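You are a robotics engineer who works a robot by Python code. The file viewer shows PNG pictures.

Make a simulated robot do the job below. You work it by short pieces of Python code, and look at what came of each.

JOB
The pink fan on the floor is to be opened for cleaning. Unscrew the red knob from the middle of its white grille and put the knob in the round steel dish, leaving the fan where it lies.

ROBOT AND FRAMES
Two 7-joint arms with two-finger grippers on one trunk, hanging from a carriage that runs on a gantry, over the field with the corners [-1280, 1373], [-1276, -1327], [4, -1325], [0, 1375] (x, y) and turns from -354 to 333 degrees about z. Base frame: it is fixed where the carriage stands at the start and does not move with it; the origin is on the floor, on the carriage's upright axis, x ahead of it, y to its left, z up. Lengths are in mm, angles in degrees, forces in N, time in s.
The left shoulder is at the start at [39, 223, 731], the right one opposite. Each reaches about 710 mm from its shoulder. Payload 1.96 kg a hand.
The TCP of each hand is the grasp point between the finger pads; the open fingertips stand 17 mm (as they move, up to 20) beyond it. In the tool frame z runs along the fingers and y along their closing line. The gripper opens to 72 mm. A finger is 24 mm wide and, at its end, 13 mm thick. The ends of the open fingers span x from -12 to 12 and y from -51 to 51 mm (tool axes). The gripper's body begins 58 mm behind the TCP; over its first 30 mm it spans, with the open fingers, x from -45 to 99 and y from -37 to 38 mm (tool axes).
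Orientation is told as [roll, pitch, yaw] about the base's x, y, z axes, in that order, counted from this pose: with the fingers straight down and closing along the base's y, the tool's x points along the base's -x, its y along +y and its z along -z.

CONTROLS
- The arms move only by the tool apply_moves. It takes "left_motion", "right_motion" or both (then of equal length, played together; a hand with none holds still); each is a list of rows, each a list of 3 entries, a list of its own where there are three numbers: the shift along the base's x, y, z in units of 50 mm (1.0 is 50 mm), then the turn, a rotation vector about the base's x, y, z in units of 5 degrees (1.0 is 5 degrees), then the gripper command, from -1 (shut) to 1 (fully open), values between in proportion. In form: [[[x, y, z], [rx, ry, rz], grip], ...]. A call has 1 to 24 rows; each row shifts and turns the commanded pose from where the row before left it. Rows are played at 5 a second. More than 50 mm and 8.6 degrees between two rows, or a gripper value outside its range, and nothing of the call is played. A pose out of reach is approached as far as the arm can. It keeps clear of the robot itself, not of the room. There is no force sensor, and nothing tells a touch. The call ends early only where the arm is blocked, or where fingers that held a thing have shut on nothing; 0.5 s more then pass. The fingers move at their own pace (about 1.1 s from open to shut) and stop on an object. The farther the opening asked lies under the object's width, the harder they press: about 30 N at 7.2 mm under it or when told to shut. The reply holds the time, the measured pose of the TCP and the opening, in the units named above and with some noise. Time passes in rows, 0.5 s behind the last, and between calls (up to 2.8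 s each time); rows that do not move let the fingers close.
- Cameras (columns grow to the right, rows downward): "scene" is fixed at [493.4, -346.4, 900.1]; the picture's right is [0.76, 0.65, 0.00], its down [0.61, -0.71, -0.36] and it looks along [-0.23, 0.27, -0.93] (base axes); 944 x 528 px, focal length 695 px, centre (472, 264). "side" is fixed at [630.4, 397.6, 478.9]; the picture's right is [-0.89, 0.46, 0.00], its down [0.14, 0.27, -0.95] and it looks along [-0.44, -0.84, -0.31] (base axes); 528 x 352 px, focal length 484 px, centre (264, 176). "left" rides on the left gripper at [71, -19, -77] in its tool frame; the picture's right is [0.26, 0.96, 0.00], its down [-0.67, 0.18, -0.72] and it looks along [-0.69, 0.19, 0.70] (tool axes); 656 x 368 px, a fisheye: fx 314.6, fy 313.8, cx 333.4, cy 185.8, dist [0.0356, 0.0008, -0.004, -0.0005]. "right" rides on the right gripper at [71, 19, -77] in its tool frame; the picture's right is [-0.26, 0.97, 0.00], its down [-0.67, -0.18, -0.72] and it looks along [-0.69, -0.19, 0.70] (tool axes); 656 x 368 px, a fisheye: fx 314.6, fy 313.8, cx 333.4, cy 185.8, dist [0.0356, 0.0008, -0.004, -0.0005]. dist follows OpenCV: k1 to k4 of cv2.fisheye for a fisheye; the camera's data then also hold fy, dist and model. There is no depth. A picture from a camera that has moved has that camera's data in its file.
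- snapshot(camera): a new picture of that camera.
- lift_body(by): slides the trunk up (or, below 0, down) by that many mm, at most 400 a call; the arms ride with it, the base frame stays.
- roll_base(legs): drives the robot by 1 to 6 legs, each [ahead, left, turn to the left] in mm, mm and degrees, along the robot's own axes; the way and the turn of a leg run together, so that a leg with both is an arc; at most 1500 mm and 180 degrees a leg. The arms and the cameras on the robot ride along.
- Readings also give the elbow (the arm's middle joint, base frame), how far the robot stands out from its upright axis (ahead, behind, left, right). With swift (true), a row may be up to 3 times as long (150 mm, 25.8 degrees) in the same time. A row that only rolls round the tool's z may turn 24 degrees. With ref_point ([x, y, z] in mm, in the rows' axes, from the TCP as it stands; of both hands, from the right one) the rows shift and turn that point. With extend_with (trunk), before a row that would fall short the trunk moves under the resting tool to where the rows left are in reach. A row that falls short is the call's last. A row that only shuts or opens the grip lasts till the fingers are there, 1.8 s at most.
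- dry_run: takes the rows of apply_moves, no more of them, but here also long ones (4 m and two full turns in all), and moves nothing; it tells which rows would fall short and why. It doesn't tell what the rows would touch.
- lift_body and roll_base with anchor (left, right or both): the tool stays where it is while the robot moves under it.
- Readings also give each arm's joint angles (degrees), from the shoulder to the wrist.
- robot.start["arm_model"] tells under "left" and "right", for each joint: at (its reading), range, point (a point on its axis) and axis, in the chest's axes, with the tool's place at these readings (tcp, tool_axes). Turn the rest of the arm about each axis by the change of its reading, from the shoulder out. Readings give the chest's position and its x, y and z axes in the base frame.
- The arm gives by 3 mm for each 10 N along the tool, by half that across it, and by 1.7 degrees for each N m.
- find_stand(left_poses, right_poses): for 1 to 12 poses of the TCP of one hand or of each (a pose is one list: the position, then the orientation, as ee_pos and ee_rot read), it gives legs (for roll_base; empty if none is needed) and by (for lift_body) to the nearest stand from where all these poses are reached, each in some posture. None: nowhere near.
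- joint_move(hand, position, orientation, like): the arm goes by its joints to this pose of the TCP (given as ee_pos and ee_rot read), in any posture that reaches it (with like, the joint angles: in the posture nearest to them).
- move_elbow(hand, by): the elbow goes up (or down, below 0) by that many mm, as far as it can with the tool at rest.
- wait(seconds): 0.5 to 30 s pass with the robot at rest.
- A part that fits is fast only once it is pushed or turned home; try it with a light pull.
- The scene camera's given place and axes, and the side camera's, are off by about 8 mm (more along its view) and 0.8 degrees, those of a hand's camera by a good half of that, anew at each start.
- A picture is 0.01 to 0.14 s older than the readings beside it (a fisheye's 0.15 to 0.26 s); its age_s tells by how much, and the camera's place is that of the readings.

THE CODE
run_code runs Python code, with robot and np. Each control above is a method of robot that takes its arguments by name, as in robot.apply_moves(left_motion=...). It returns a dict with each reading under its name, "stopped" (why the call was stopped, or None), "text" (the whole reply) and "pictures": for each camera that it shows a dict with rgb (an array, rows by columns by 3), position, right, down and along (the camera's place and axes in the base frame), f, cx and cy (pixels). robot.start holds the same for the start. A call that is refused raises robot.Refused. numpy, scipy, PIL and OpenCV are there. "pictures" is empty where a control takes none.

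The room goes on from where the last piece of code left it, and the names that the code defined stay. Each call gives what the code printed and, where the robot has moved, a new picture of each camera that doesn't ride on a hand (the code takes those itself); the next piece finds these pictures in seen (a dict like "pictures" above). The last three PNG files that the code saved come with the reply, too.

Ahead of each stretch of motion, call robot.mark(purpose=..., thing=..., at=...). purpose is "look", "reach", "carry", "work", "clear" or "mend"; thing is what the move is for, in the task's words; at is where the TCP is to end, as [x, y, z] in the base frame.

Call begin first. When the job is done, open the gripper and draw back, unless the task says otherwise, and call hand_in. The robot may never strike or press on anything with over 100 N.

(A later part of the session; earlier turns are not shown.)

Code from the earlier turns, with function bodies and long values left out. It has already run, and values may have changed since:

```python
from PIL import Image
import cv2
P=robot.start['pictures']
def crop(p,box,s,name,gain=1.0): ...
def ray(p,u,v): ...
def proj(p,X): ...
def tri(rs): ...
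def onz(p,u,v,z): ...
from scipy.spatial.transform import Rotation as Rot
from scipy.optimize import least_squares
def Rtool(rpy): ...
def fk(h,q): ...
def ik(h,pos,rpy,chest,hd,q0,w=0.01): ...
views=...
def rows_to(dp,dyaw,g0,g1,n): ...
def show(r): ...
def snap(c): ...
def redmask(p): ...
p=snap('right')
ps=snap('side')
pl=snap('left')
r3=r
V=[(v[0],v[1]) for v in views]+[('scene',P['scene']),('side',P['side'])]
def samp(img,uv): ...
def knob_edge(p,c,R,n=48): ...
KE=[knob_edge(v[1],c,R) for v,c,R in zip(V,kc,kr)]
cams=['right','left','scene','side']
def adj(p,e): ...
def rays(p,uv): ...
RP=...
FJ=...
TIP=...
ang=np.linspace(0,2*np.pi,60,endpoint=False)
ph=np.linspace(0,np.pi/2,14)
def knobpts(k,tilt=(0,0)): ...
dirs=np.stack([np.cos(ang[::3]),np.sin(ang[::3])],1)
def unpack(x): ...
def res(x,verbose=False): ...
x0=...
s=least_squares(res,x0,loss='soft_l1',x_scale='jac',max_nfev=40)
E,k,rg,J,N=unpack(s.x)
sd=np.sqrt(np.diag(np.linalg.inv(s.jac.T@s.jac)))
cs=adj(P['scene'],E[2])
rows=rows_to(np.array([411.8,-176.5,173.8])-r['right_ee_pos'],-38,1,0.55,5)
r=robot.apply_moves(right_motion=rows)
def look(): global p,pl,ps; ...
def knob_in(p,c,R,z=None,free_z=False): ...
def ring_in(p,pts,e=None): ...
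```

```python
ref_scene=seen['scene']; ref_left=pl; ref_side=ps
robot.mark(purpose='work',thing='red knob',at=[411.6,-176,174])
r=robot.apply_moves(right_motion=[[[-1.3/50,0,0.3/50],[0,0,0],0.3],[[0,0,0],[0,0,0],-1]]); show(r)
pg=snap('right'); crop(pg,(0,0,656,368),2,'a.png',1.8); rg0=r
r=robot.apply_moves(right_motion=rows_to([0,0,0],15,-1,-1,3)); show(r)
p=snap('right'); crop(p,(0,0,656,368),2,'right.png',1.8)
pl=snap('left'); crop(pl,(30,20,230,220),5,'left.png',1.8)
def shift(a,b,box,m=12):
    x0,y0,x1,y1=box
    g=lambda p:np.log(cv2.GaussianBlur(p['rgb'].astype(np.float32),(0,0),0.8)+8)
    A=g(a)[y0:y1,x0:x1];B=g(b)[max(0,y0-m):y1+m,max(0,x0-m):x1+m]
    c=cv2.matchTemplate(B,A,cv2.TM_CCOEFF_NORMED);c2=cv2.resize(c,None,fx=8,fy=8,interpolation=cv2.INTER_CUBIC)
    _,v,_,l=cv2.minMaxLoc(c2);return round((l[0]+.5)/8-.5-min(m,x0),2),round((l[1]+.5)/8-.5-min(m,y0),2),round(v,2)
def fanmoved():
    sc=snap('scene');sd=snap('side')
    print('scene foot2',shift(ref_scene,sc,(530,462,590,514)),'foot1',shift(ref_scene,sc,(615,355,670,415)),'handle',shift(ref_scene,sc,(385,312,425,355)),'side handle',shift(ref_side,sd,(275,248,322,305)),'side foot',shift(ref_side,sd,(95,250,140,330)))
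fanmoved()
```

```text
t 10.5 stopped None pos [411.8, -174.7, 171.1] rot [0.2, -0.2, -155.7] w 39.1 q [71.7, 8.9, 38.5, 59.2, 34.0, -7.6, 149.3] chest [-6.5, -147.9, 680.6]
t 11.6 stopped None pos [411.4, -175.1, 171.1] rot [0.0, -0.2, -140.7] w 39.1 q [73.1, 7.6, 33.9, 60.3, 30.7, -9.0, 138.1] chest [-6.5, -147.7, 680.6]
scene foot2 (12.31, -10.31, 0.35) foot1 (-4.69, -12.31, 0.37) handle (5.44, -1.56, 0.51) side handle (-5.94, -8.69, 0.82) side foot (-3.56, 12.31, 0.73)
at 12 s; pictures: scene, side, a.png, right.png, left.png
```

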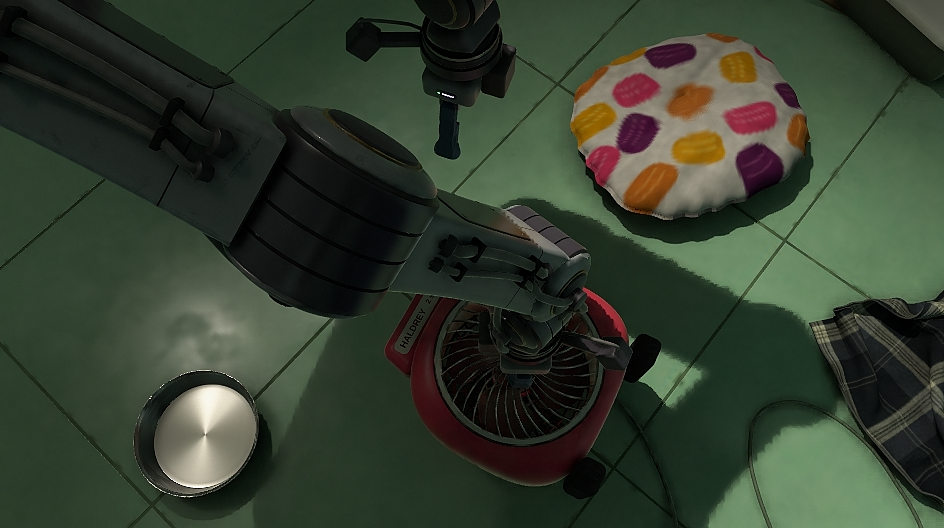

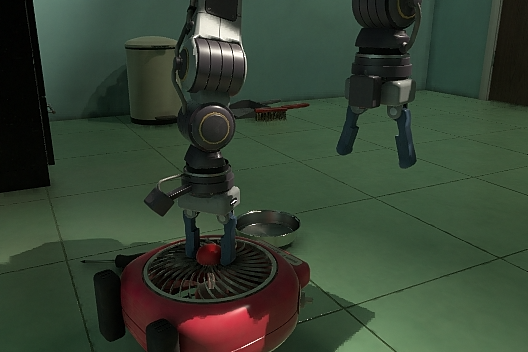

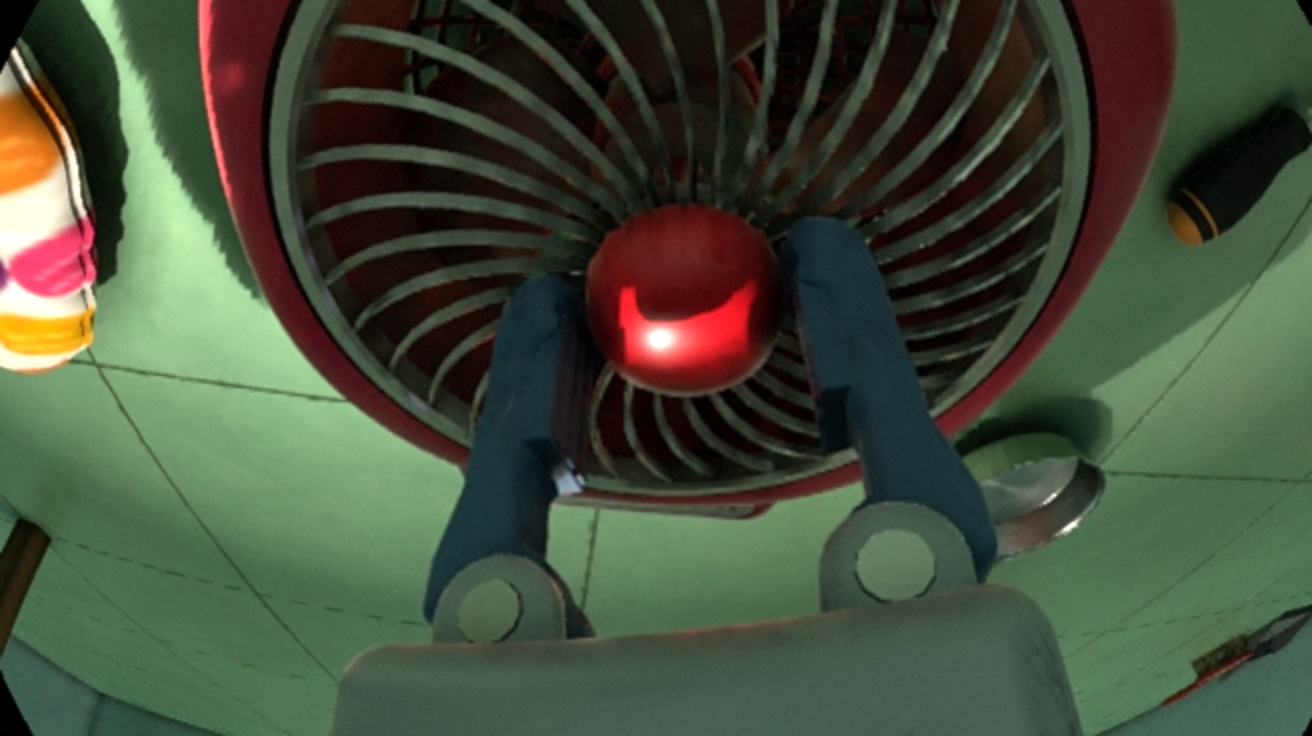

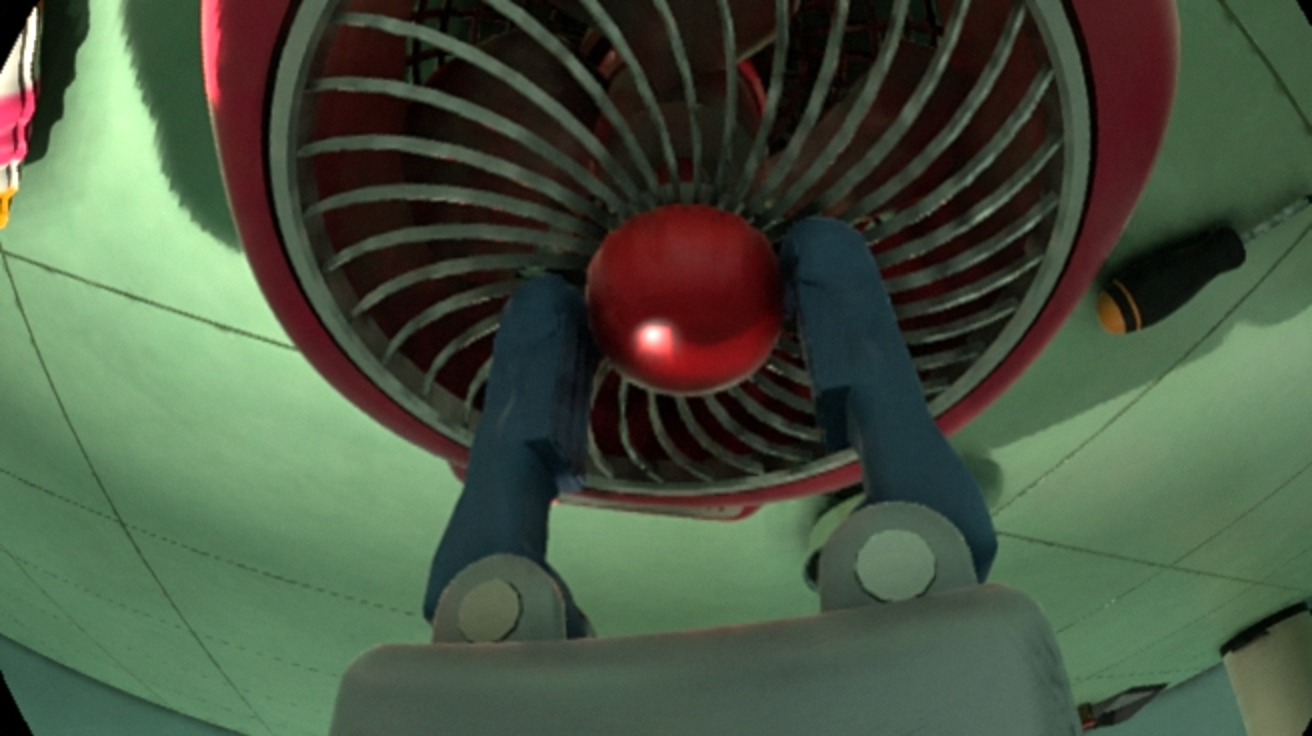

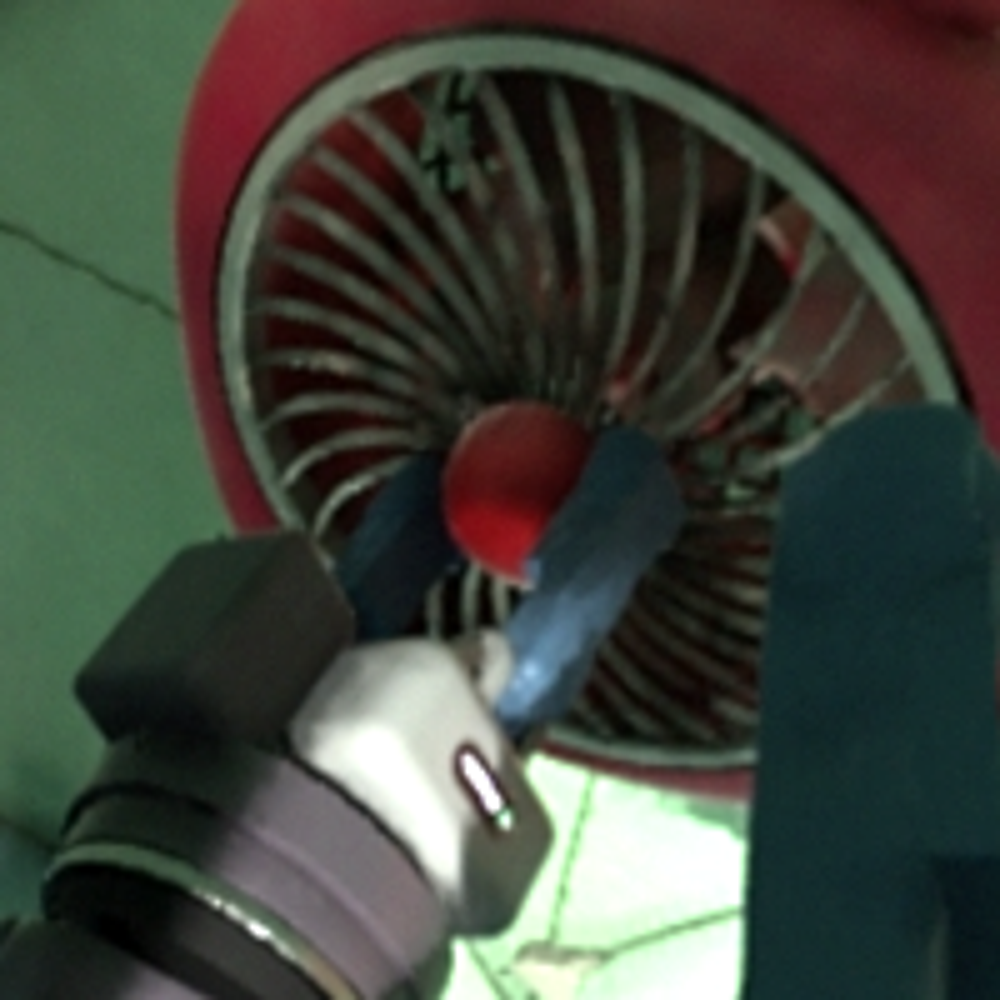

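```python
print(r['text'])
az=np.radians(135); er=np.array([np.cos(az),np.sin(az),0])
Kc=np.array([411.6,-176,0])
Lgoal=Kc+er*108.5+[0,0,158.5]; Lrpy=[0,-50,-45]
def rows_pose(p0,rpy0,p1,rpy1,g0,g1,n):
    rv=np.degrees(Rot.from_matrix(Rtool(rpy1)@Rtool(rpy0).T).as_rotvec()); dp=np.array(p1,float)-p0
    return [[list(dp/n/50),list(rv/n/5),float(g0+(g1-g0)*(i+1)/n)] for i in range(n)]
Lr=rows_pose(r['left_ee_pos'],r['left_ee_rot'],Lgoal+[0,0,14],Lrpy,1,0.3,11)
print(Lgoal,Lr[0])
Rr=rows_to([0,0,0],-15,-1,-1,6)+rows_to([0,0,0],0,-1,-1,5)
print(robot.dry_run(left_motion=Lr+rows_to([0,0,-18],0,.3,.3,1)+rows_to([0,0,0],0,.3,.3,12),right_motion=Rr+rows_to([0,0,0],0,-1,-1,1)+rows_to([0,0,2],300,-1,-1,12))['text'])
# overlay the planned contact points on the start pictures
Rt=Rtool(Lrpy); cp=[Lgoal+Rt@[10.6,s*30,17.3] for s in(-1,1)]; print(cp)
tiles=[]
for i,box in[(6,(420,220,600,400)),(7,(180,210,330,352)),(3,(110,0,290,180)),(0,(430,0,600,170))]:
    C=adj(V[i][1],E[cams.index(V[i][0])]); x0,y0,x1,y1=box
    im=cv2.resize(np.clip(C['rgb'][y0:y1,x0:x1]*2.2,0,255).astype(np.uint8),(600,600),interpolation=cv2.INTER_CUBIC)
    for u in proj(C,cp): cv2.circle(im,(int((u[0]-x0)*600/(x1-x0)),int((u[1]-y0)*600/(y1-y0))),4,(0,255,255),-1)
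    tiles.append(im)
Image.fromarray(np.vstack([np.hstack(tiles[:2]),np.hstack(tiles[2:])])).save('a.png')
```

```text
time: 11.6
left_ee_pos: [232.3, -58.0, 320.0]
left_ee_rot: [0.0, 0.2, 20.6]
left_width: 72.0
left_joint angles: [84.9, -3.3, 65.0, 100.8, 66.5, 9.5, 13.2]
left_elbow: [207.8, 127.4, 644.2]
right_ee_pos: [411.4, -175.1, 171.1]
right_ee_rot: [0.0, -0.2, -140.7]
right_width: 39.1
right_joint angles: [73.1, 7.6, 33.9, 60.3, 30.7, -9.0, 138.1]
right_elbow: [343.5, -274.4, 583.4]
right joints allow a turn about the tool's z of: [110.0, -360.0]
trunk travel left (down, up): [-4.0, 836.0]
robot x, y, heading: [-4.2, -146.0, 20.4]
stands out: [484.0, 94.0, 281.0, 311.0]
chest position: [-6.5, -147.7, 680.6]
chest axes: [[0.9367, 0.3501, 0.0001], [-0.3501, 0.9367, 0.0001], [0.0, -0.0001, 1.0]]
[334.88 -99.28 158.5 ] [[np.float64(0.18650711680229018), np.float64(-0.0750525713477447), np.float64(-0.2681818181818182)], [np.float64(-0.20322188366179073), np.float64(-0.9399384383163287), np.float64(-1.1120819928458483)], 0.9363636363636364]
every row is in reach
[array([ 318.22, -125.05,  139.26]), array([360.65, -82.62, 139.26])]
at 12 s; pictures: scene, side, a.png
```

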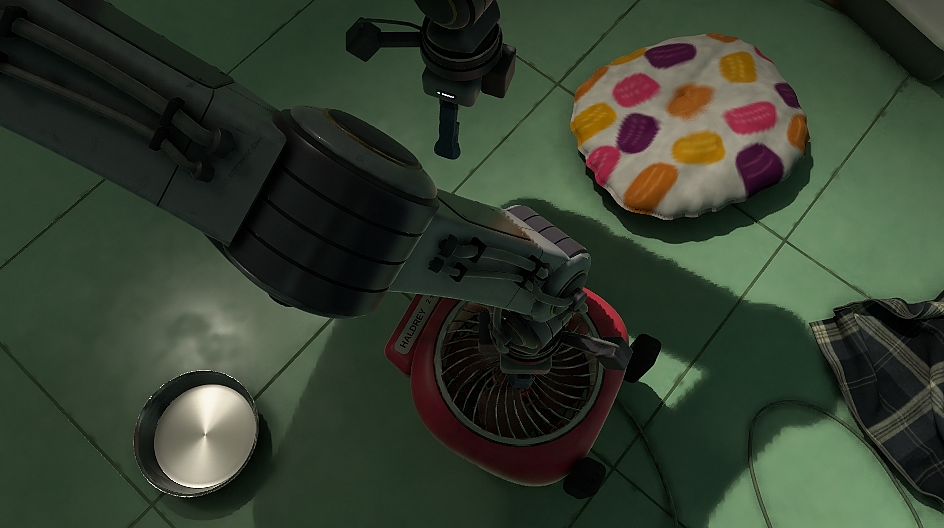

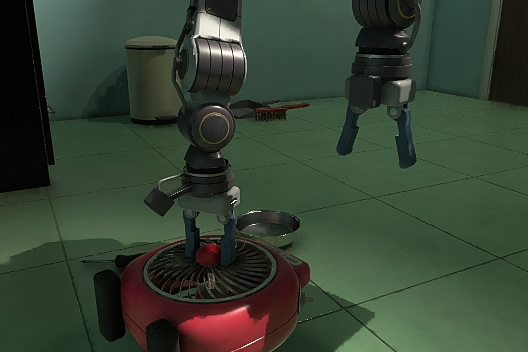

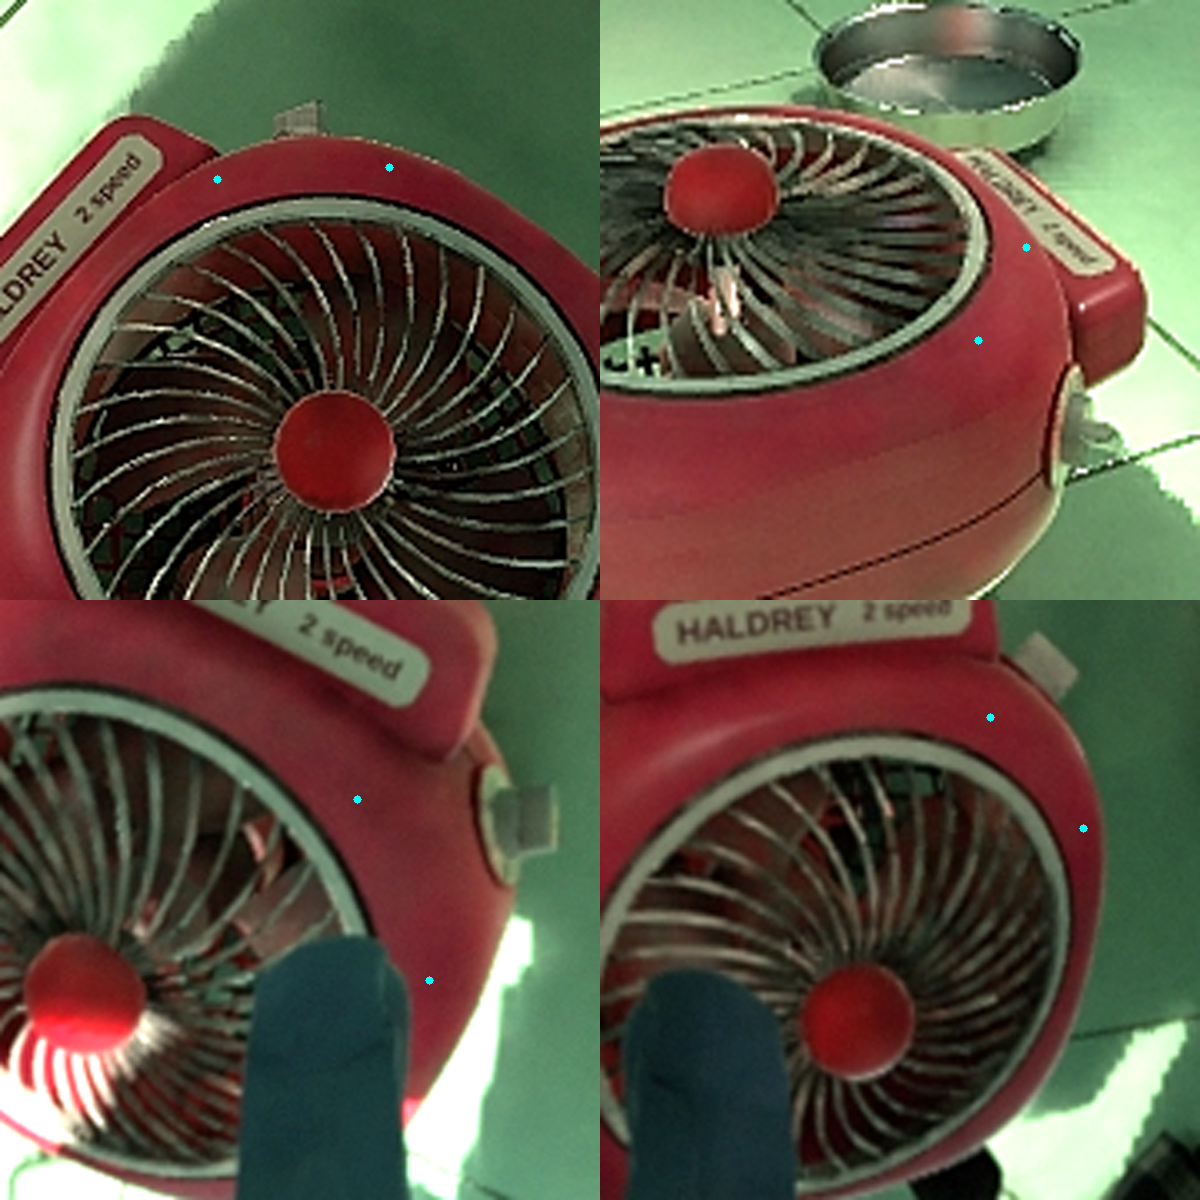

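```python
Lgoal=Kc+er*105.5+[0,0,157]
robot.mark(purpose='mend',thing='pink fan',at=list(Lgoal))
Lr=rows_pose(r['left_ee_pos'],r['left_ee_rot'],Lgoal+[0,0,11],Lrpy,1,0.3,11)
r=robot.apply_moves(left_motion=Lr,right_motion=Rr); print(r['text'])
fanmoved()
pl=snap('left'); crop(pl,(0,0,656,368),2,'left.png',1.8)
ps=snap('side'); crop(ps,(160,170,400,352),5,'b.png',2.2)
p=snap('right'); crop(p,(0,0,656,368),2,'right.png',1.8)
```

```text
time: 14.5
left_ee_pos: [337.8, -103.5, 166.3]
left_ee_rot: [0.1, -50.2, -45.0]
left_width: 46.7
left_joint angles: [55.3, -12.5, 14.2, 48.5, -27.5, 15.2, -69.6]
left_elbow: [156.9, 80.5, 517.1]
right_ee_pos: [413.0, -176.3, 172.4]
right_ee_rot: [0.3, -0.1, -155.6]
right_width: 39.1
right_joint angles: [71.6, 9.2, 39.0, 59.3, 34.5, -7.1, 148.9]
right_elbow: [341.8, -280.3, 580.3]
left joints allow a turn about the tool's z of: [120.0, -360.0]
right joints allow a turn about the tool's z of: [100.0, -360.0]
trunk travel left (down, up): [-4.0, 836.0]
robot x, y, heading: [-4.2, -146.0, 20.4]
stands out: [484.0, 94.0, 283.0, 320.0]
chest position: [-6.1, -148.3, 680.6]
chest axes: [[0.9367, 0.3501, 0.0001], [-0.3501, 0.9367, -0.0004], [-0.0003, 0.0003, 1.0]]
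scene foot2 (-4.56, 2.44, 0.98) foot1 (-0.56, 5.31, 0.82) handle (0.69, -2.31, 0.99) side handle (-0.19, 2.31, 0.75) side foot (0.31, -1.44, 0.87)
at 14 s; pictures: scene, side, left.png, b.png, right.png
```

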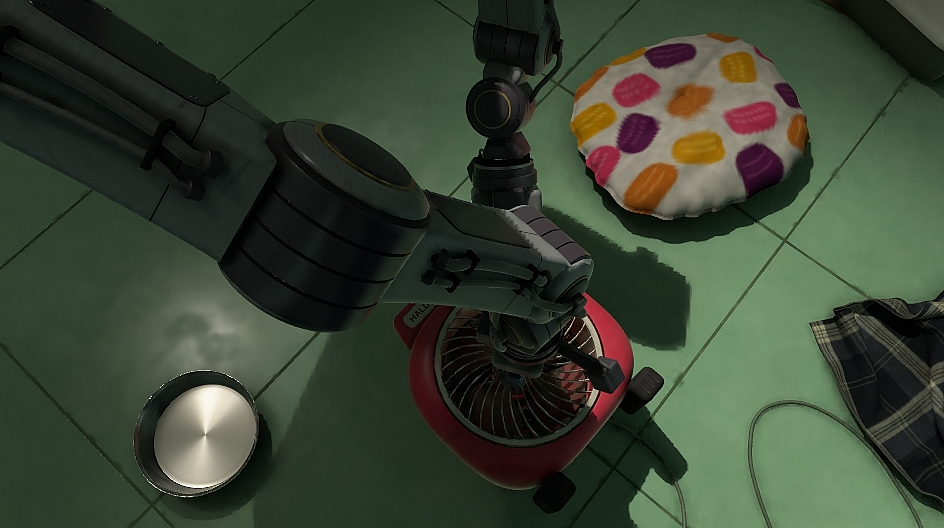

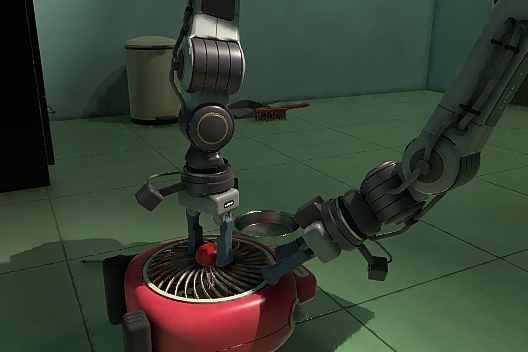

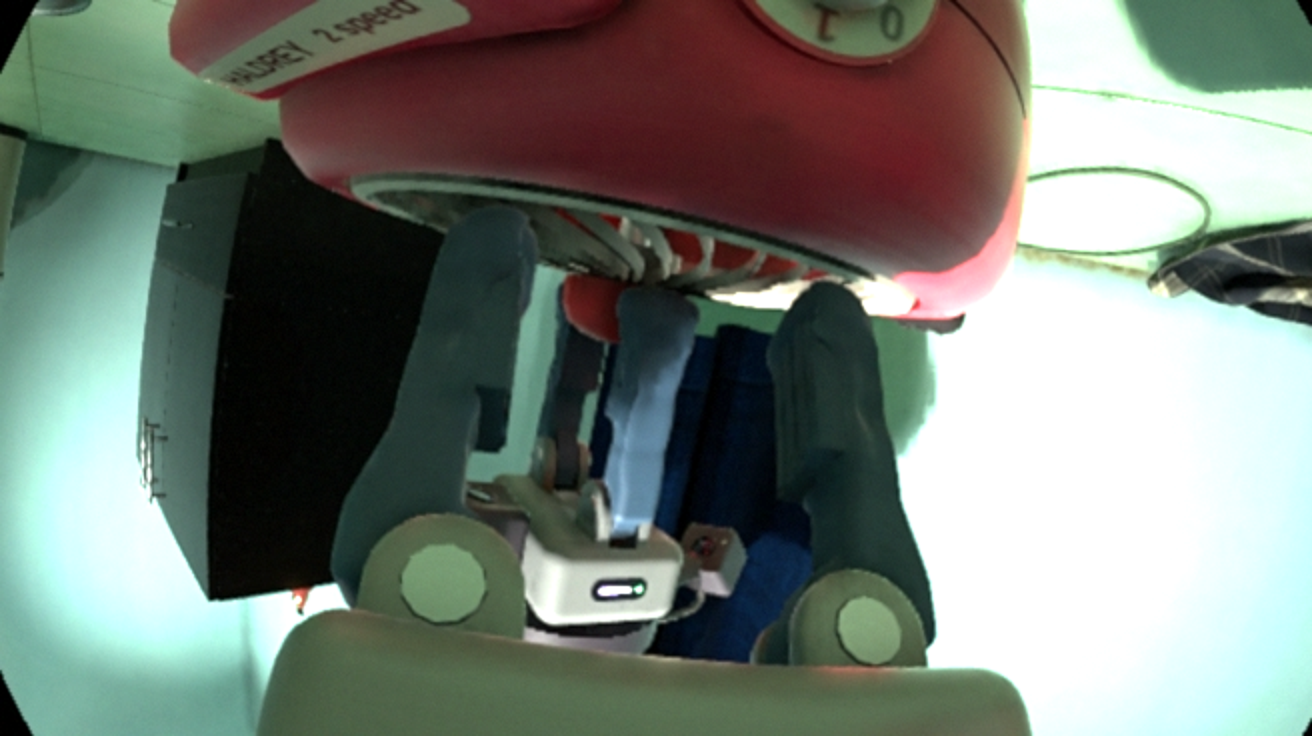

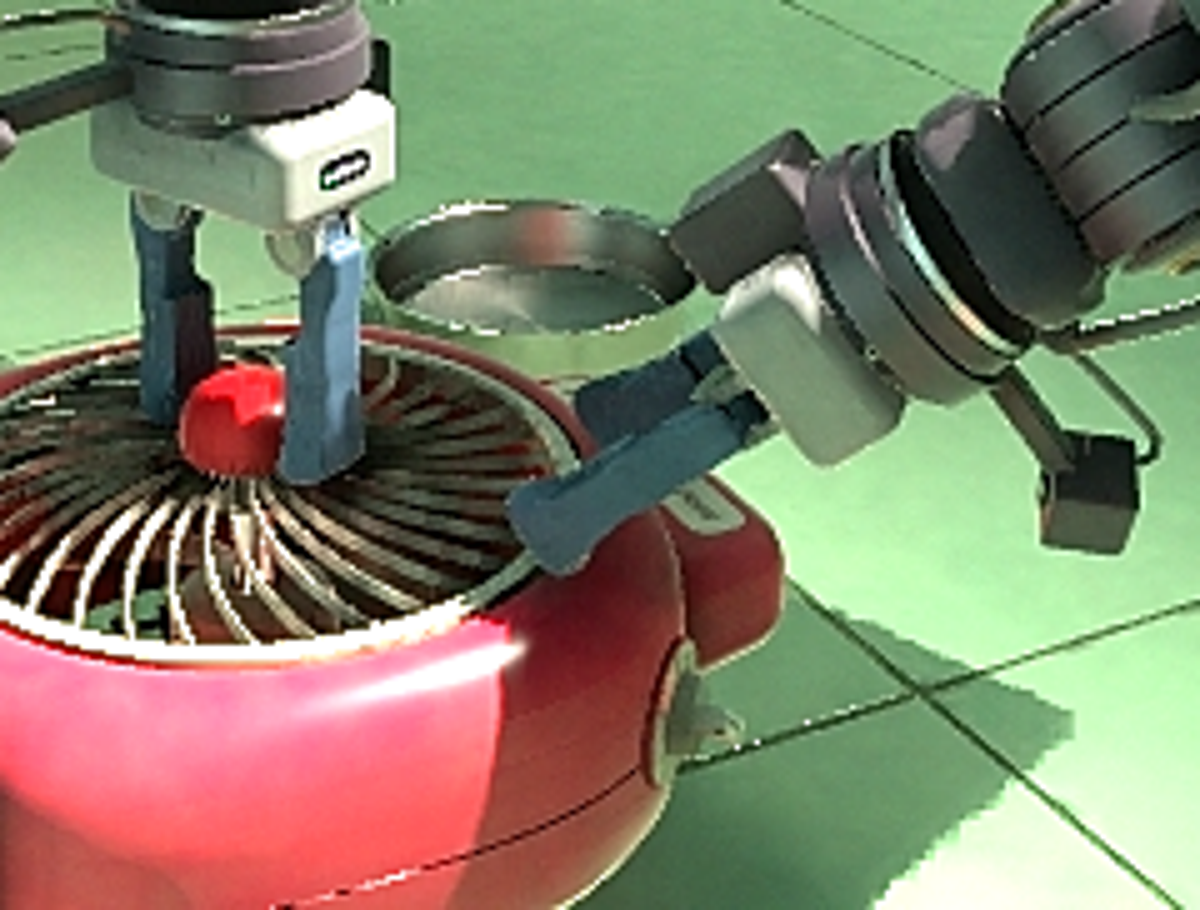

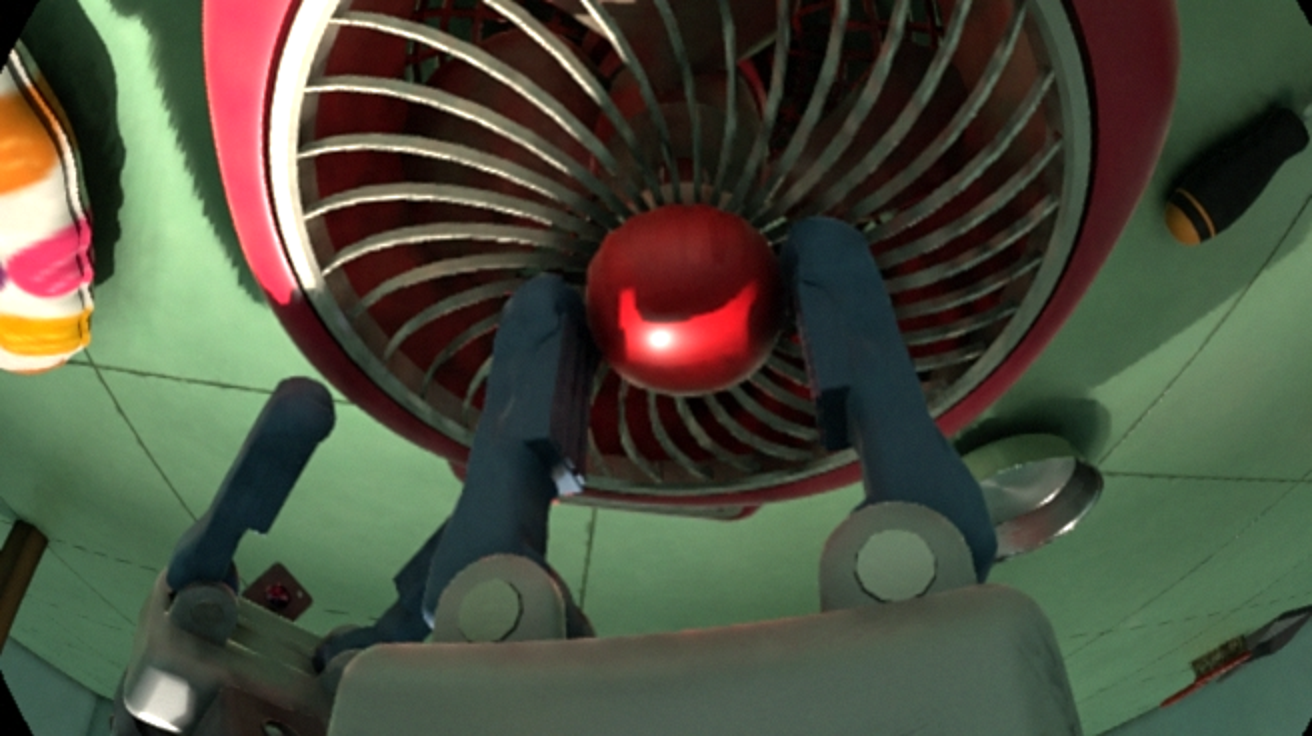

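```python
robot.mark(purpose='work',thing='pink fan (hold it still)',at=[337,-102.5,157])
L0=np.array(r['left_ee_pos']); pl0=pl
r=robot.apply_moves(left_motion=rows_to([-0.5,0.5,-12],0,.3,.3,4)); print(r['text']); print(np.array(r['left_ee_pos'])-L0)
fanmoved()
pl=snap('left'); crop(pl,(0,0,656,368),2,'left.png',1.8)
ps=snap('side'); crop(ps,(160,170,400,352),5,'b.png',2.2)
p=snap('right'); crop(p,(0,0,656,368),2,'right.png',1.8)
```

```text
time: 15.6
left_ee_pos: [336.7, -101.3, 156.3]
left_ee_rot: [0.1, -50.5, -45.2]
left_width: 46.7
left_joint angles: [51.5, -12.8, 13.6, 42.1, -27.9, 12.5, -69.1]
left_elbow: [146.1, 78.2, 503.6]
right_ee_pos: [412.1, -173.4, 172.9]
right_ee_rot: [0.7, -0.1, -155.6]
right_width: 39.1
right_joint angles: [71.6, 8.9, 38.9, 59.3, 34.8, -6.9, 149.1]
right_elbow: [339.5, -279.6, 577.4]
left joints allow a turn about the tool's z of: [130.0, -360.0]
trunk travel left (down, up): [-4.0, 836.0]
robot x, y, heading: [-4.3, -145.9, 20.4]
stands out: [484.0, 94.0, 284.0, 318.0]
chest position: [-6.7, -147.6, 680.8]
chest axes: [[0.9367, 0.3502, 0.0], [-0.3502, 0.9367, 0.0002], [0.0001, -0.0001, 1.0]]
[ -1.1   2.2 -10. ]
scene foot2 (-3.94, 1.44, 0.97) foot1 (-0.56, 4.06, 0.82) handle (0.69, -2.94, 0.99) side handle (0.44, 2.44, 0.68) side foot (0.56, -1.69, 0.87)
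at 16 s; pictures: scene, side, left.png, b.png, right.png
```

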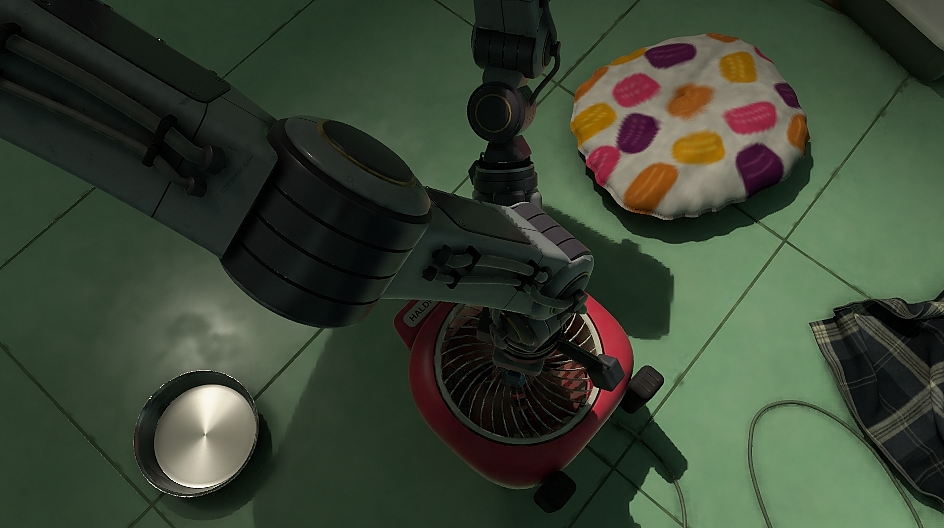

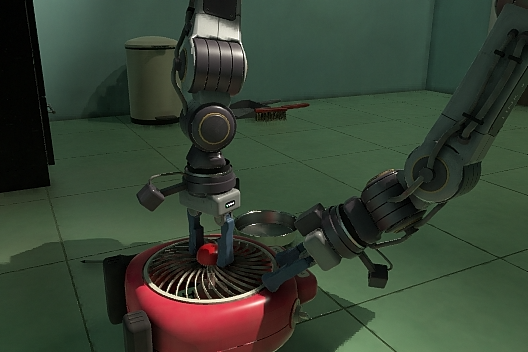

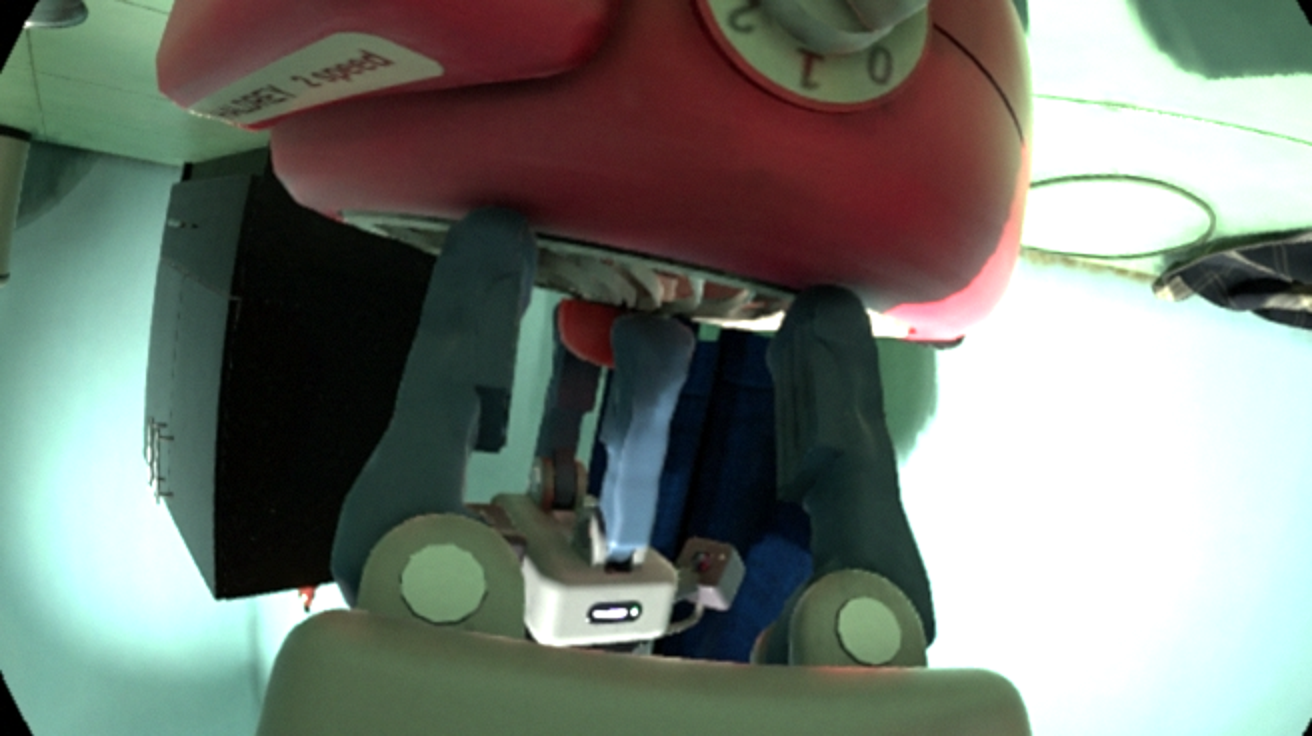

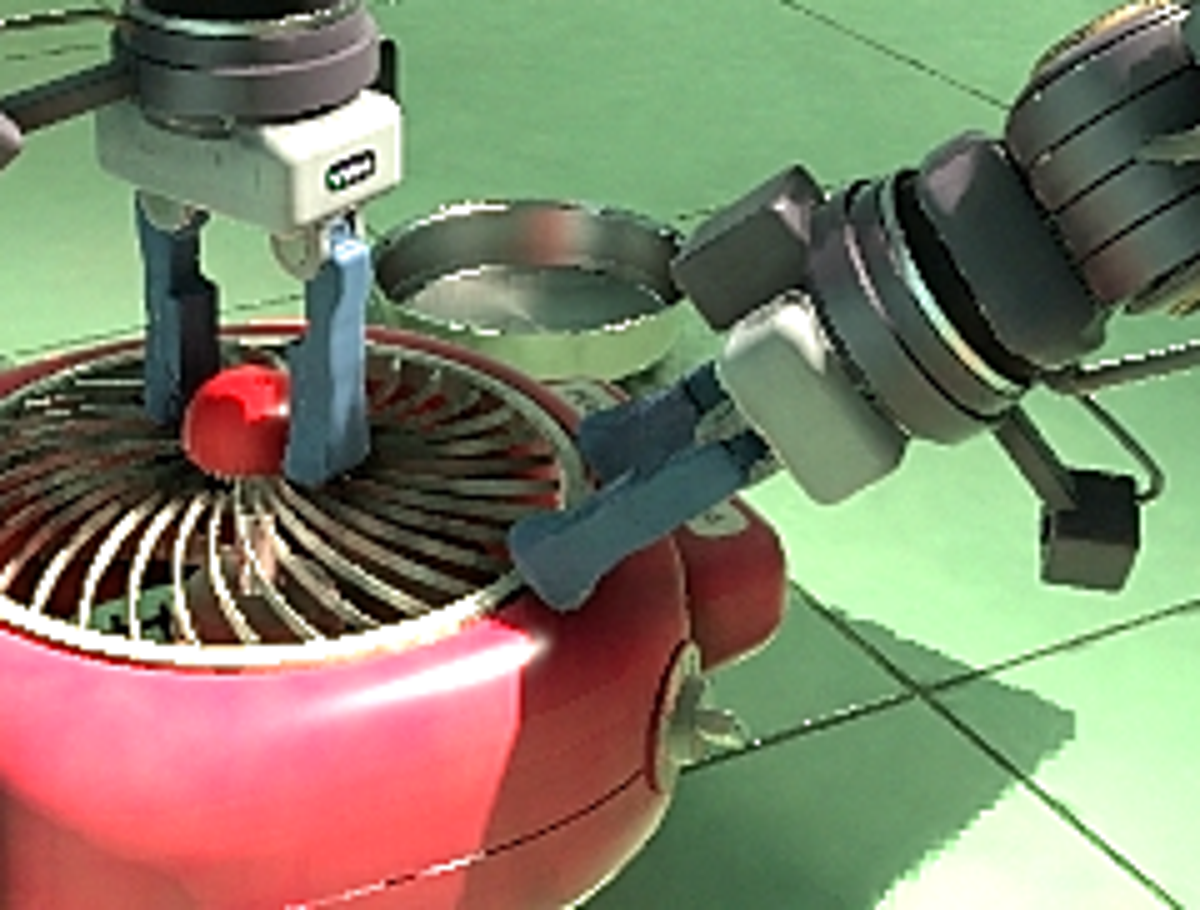

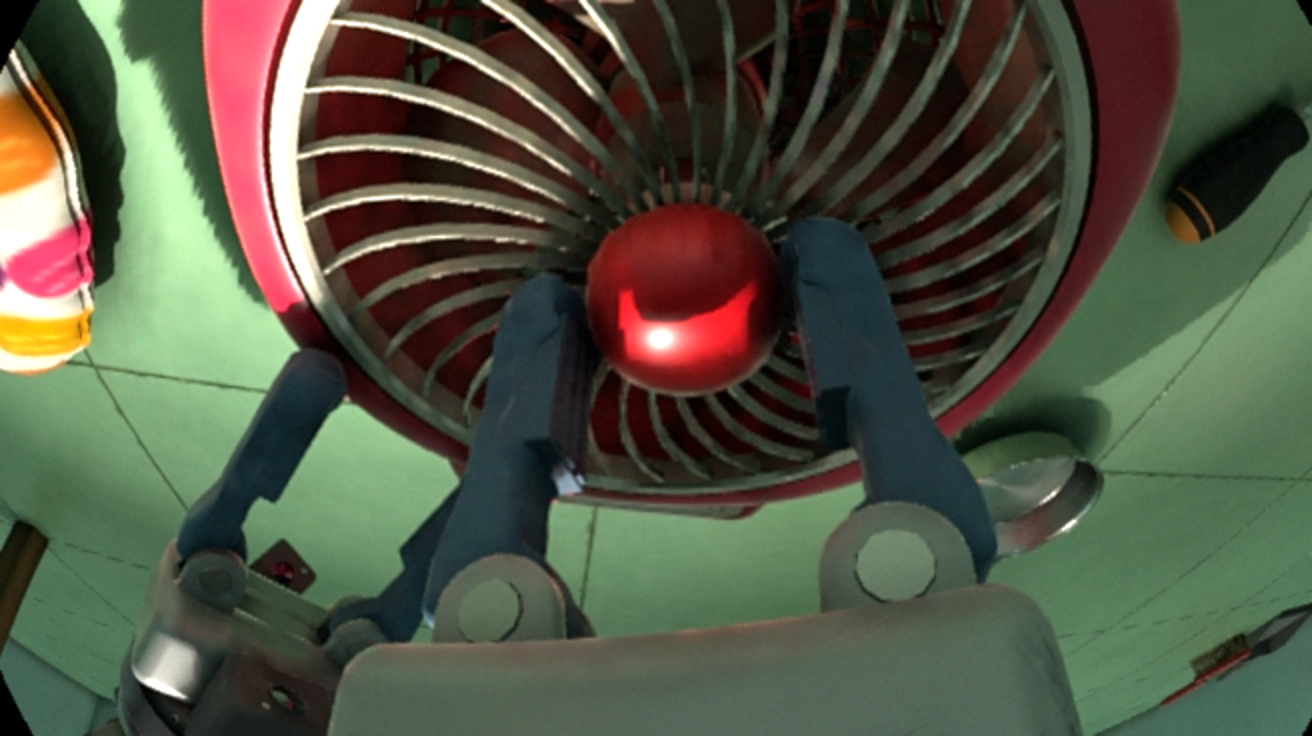

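```python
robot.mark(purpose='work',thing='red knob',at=[412,-176,173])
Lr=rows_to([0.6,-1.5,-1.0],0,.3,.3,1)+rows_to([0,0,0],0,.3,.3,4)
Rr=rows_to([0,0,0],0,-1,-1,1)+rows_to([0,0,0],14,-1,-1,4)
r=robot.apply_moves(left_motion=Lr,right_motion=Rr); print(r['text'])
fanmoved()
pl=snap('left'); crop(pl,(0,0,656,368),2,'left.png',1.8)
p=snap('right'); crop(p,(0,0,656,368),2,'right.png',1.8)
```

```text
time: 17.5
left_ee_pos: [337.2, -101.5, 156.5]
left_ee_rot: [0.1, -50.5, -45.2]
left_width: 46.7
left_joint angles: [51.4, -12.8, 13.6, 42.0, -27.9, 12.4, -69.0]
left_elbow: [145.6, 78.9, 503.6]
right_ee_pos: [412.5, -173.7, 173.0]
right_ee_rot: [0.5, 0.0, -141.8]
right_width: 39.1
right_joint angles: [73.8, 6.9, 32.1, 61.1, 29.5, -8.8, 140.7]
right_elbow: [340.8, -272.6, 584.9]
left joints allow a turn about the tool's z of: [130.0, -360.0]
right joints allow a turn about the tool's z of: [110.0, -360.0]
trunk travel left (down, up): [-4.0, 836.0]
robot x, y, heading: [-4.2, -146.0, 20.4]
stands out: [484.0, 94.0, 284.0, 308.0]
chest position: [-7.3, -147.1, 679.7]
chest axes: [[0.9367, 0.3501, 0.0], [-0.3501, 0.9367, 0.0004], [0.0001, -0.0004, 1.0]]
scene foot2 (-3.69, 1.56, 0.98) foot1 (-0.44, 4.44, 0.81) handle (0.81, -2.56, 0.99) side handle (0.19, 2.44, 0.67) side foot (0.44, -1.56, 0.88)
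at 18 s; pictures: scene, side, left.png, right.png
```

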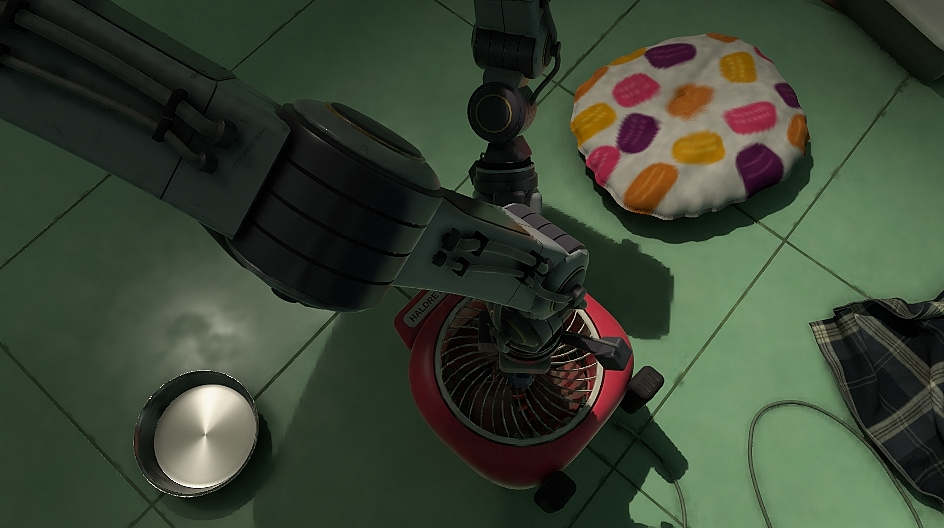

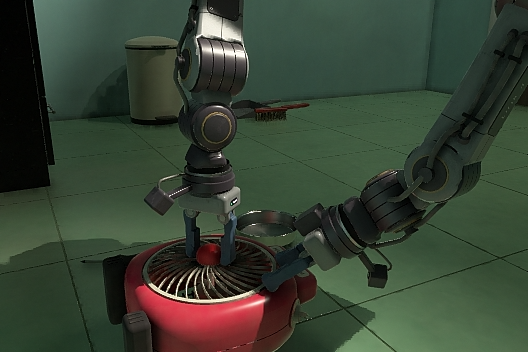

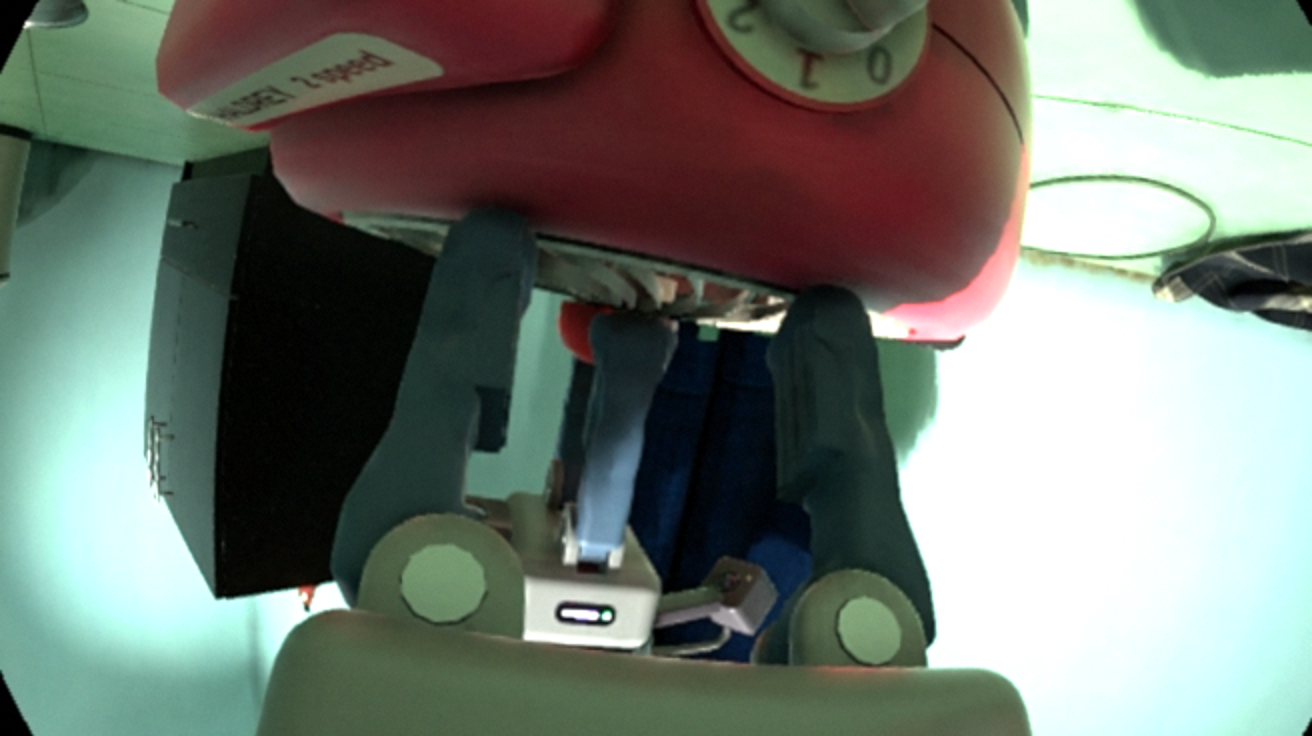

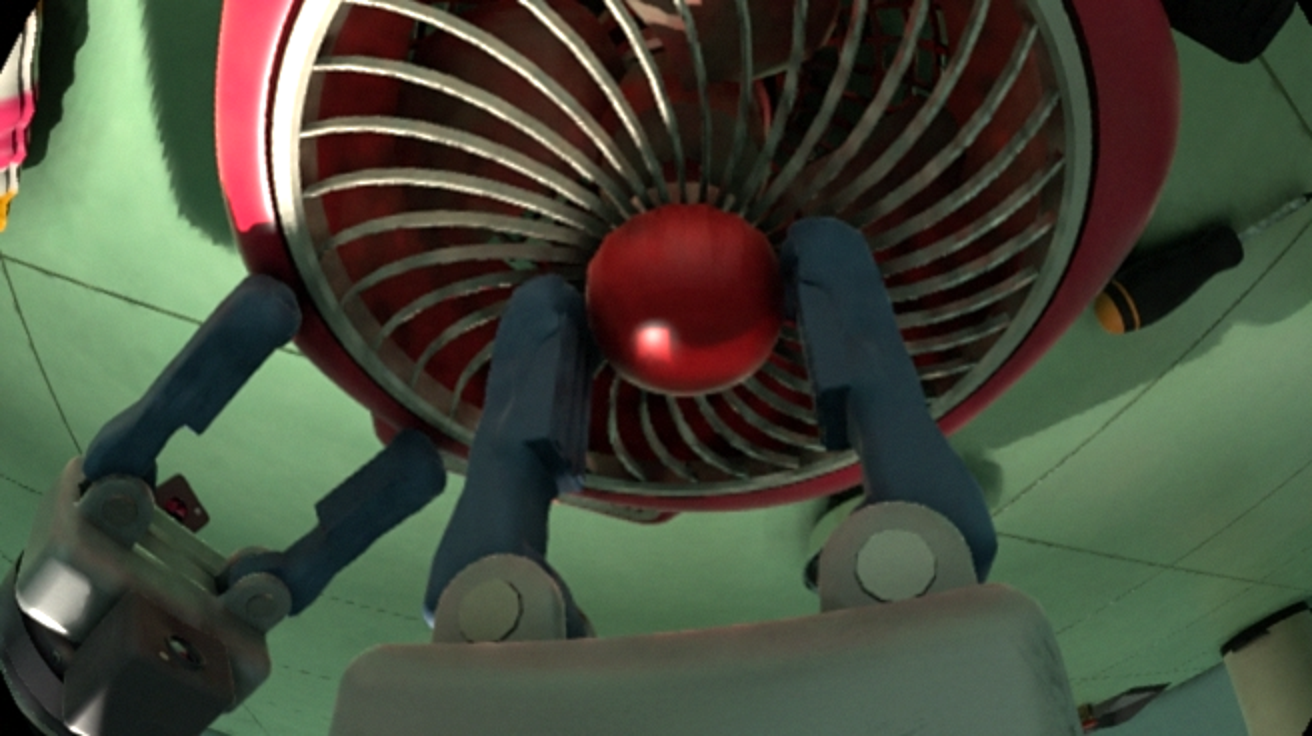

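```python
pl_a=pl; p_a=p
Rr=rows_to([0,0,2.0],296,-1,-1,19)
print(robot.dry_run(right_motion=Rr)['text'])
try:
    r=robot.apply_moves(right_motion=Rr); print(r['text'])
except robot.Refused as e: print('refused',e)
fanmoved()
pl=snap('left'); crop(pl,(0,0,656,368),2,'left.png',1.8)
p=snap('right'); crop(p,(0,0,656,368),2,'right.png',1.8)
```

```text
every row is in reach
time: 22.0
left_ee_pos: [336.9, -101.4, 156.1]
left_ee_rot: [0.2, -50.3, -45.4]
left_width: 46.7
left_joint angles: [51.5, -12.9, 13.6, 42.0, -27.6, 12.4, -69.0]
left_elbow: [143.9, 75.9, 502.8]
right_ee_pos: [411.6, -174.8, 176.1]
right_ee_rot: [0.4, 0.1, 154.8]
right_width: 39.1
right_joint angles: [78.0, -15.6, -16.7, 64.3, -13.3, -13.8, -112.5]
right_elbow: [315.6, -201.0, 601.3]
right joints allow a turn about the tool's z of: [360.0, -70.0]
trunk travel left (down, up): [-4.0, 836.0]
robot x, y, heading: [-4.2, -146.0, 20.4]
stands out: [440.0, 94.0, 285.0, 285.0]
chest position: [-7.5, -147.0, 679.5]
chest axes: [[0.9367, 0.3501, -0.0001], [-0.3501, 0.9367, 0.0005], [0.0003, -0.0005, 1.0]]
scene foot2 (-4.44, 1.56, 0.97) foot1 (-0.56, 4.31, 0.81) handle (0.69, -3.19, 0.99) side handle (0.44, 2.69, 0.67) side foot (0.56, -2.31, 0.86)
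at 22 s; pictures: scene, side, left.png, right.png
```

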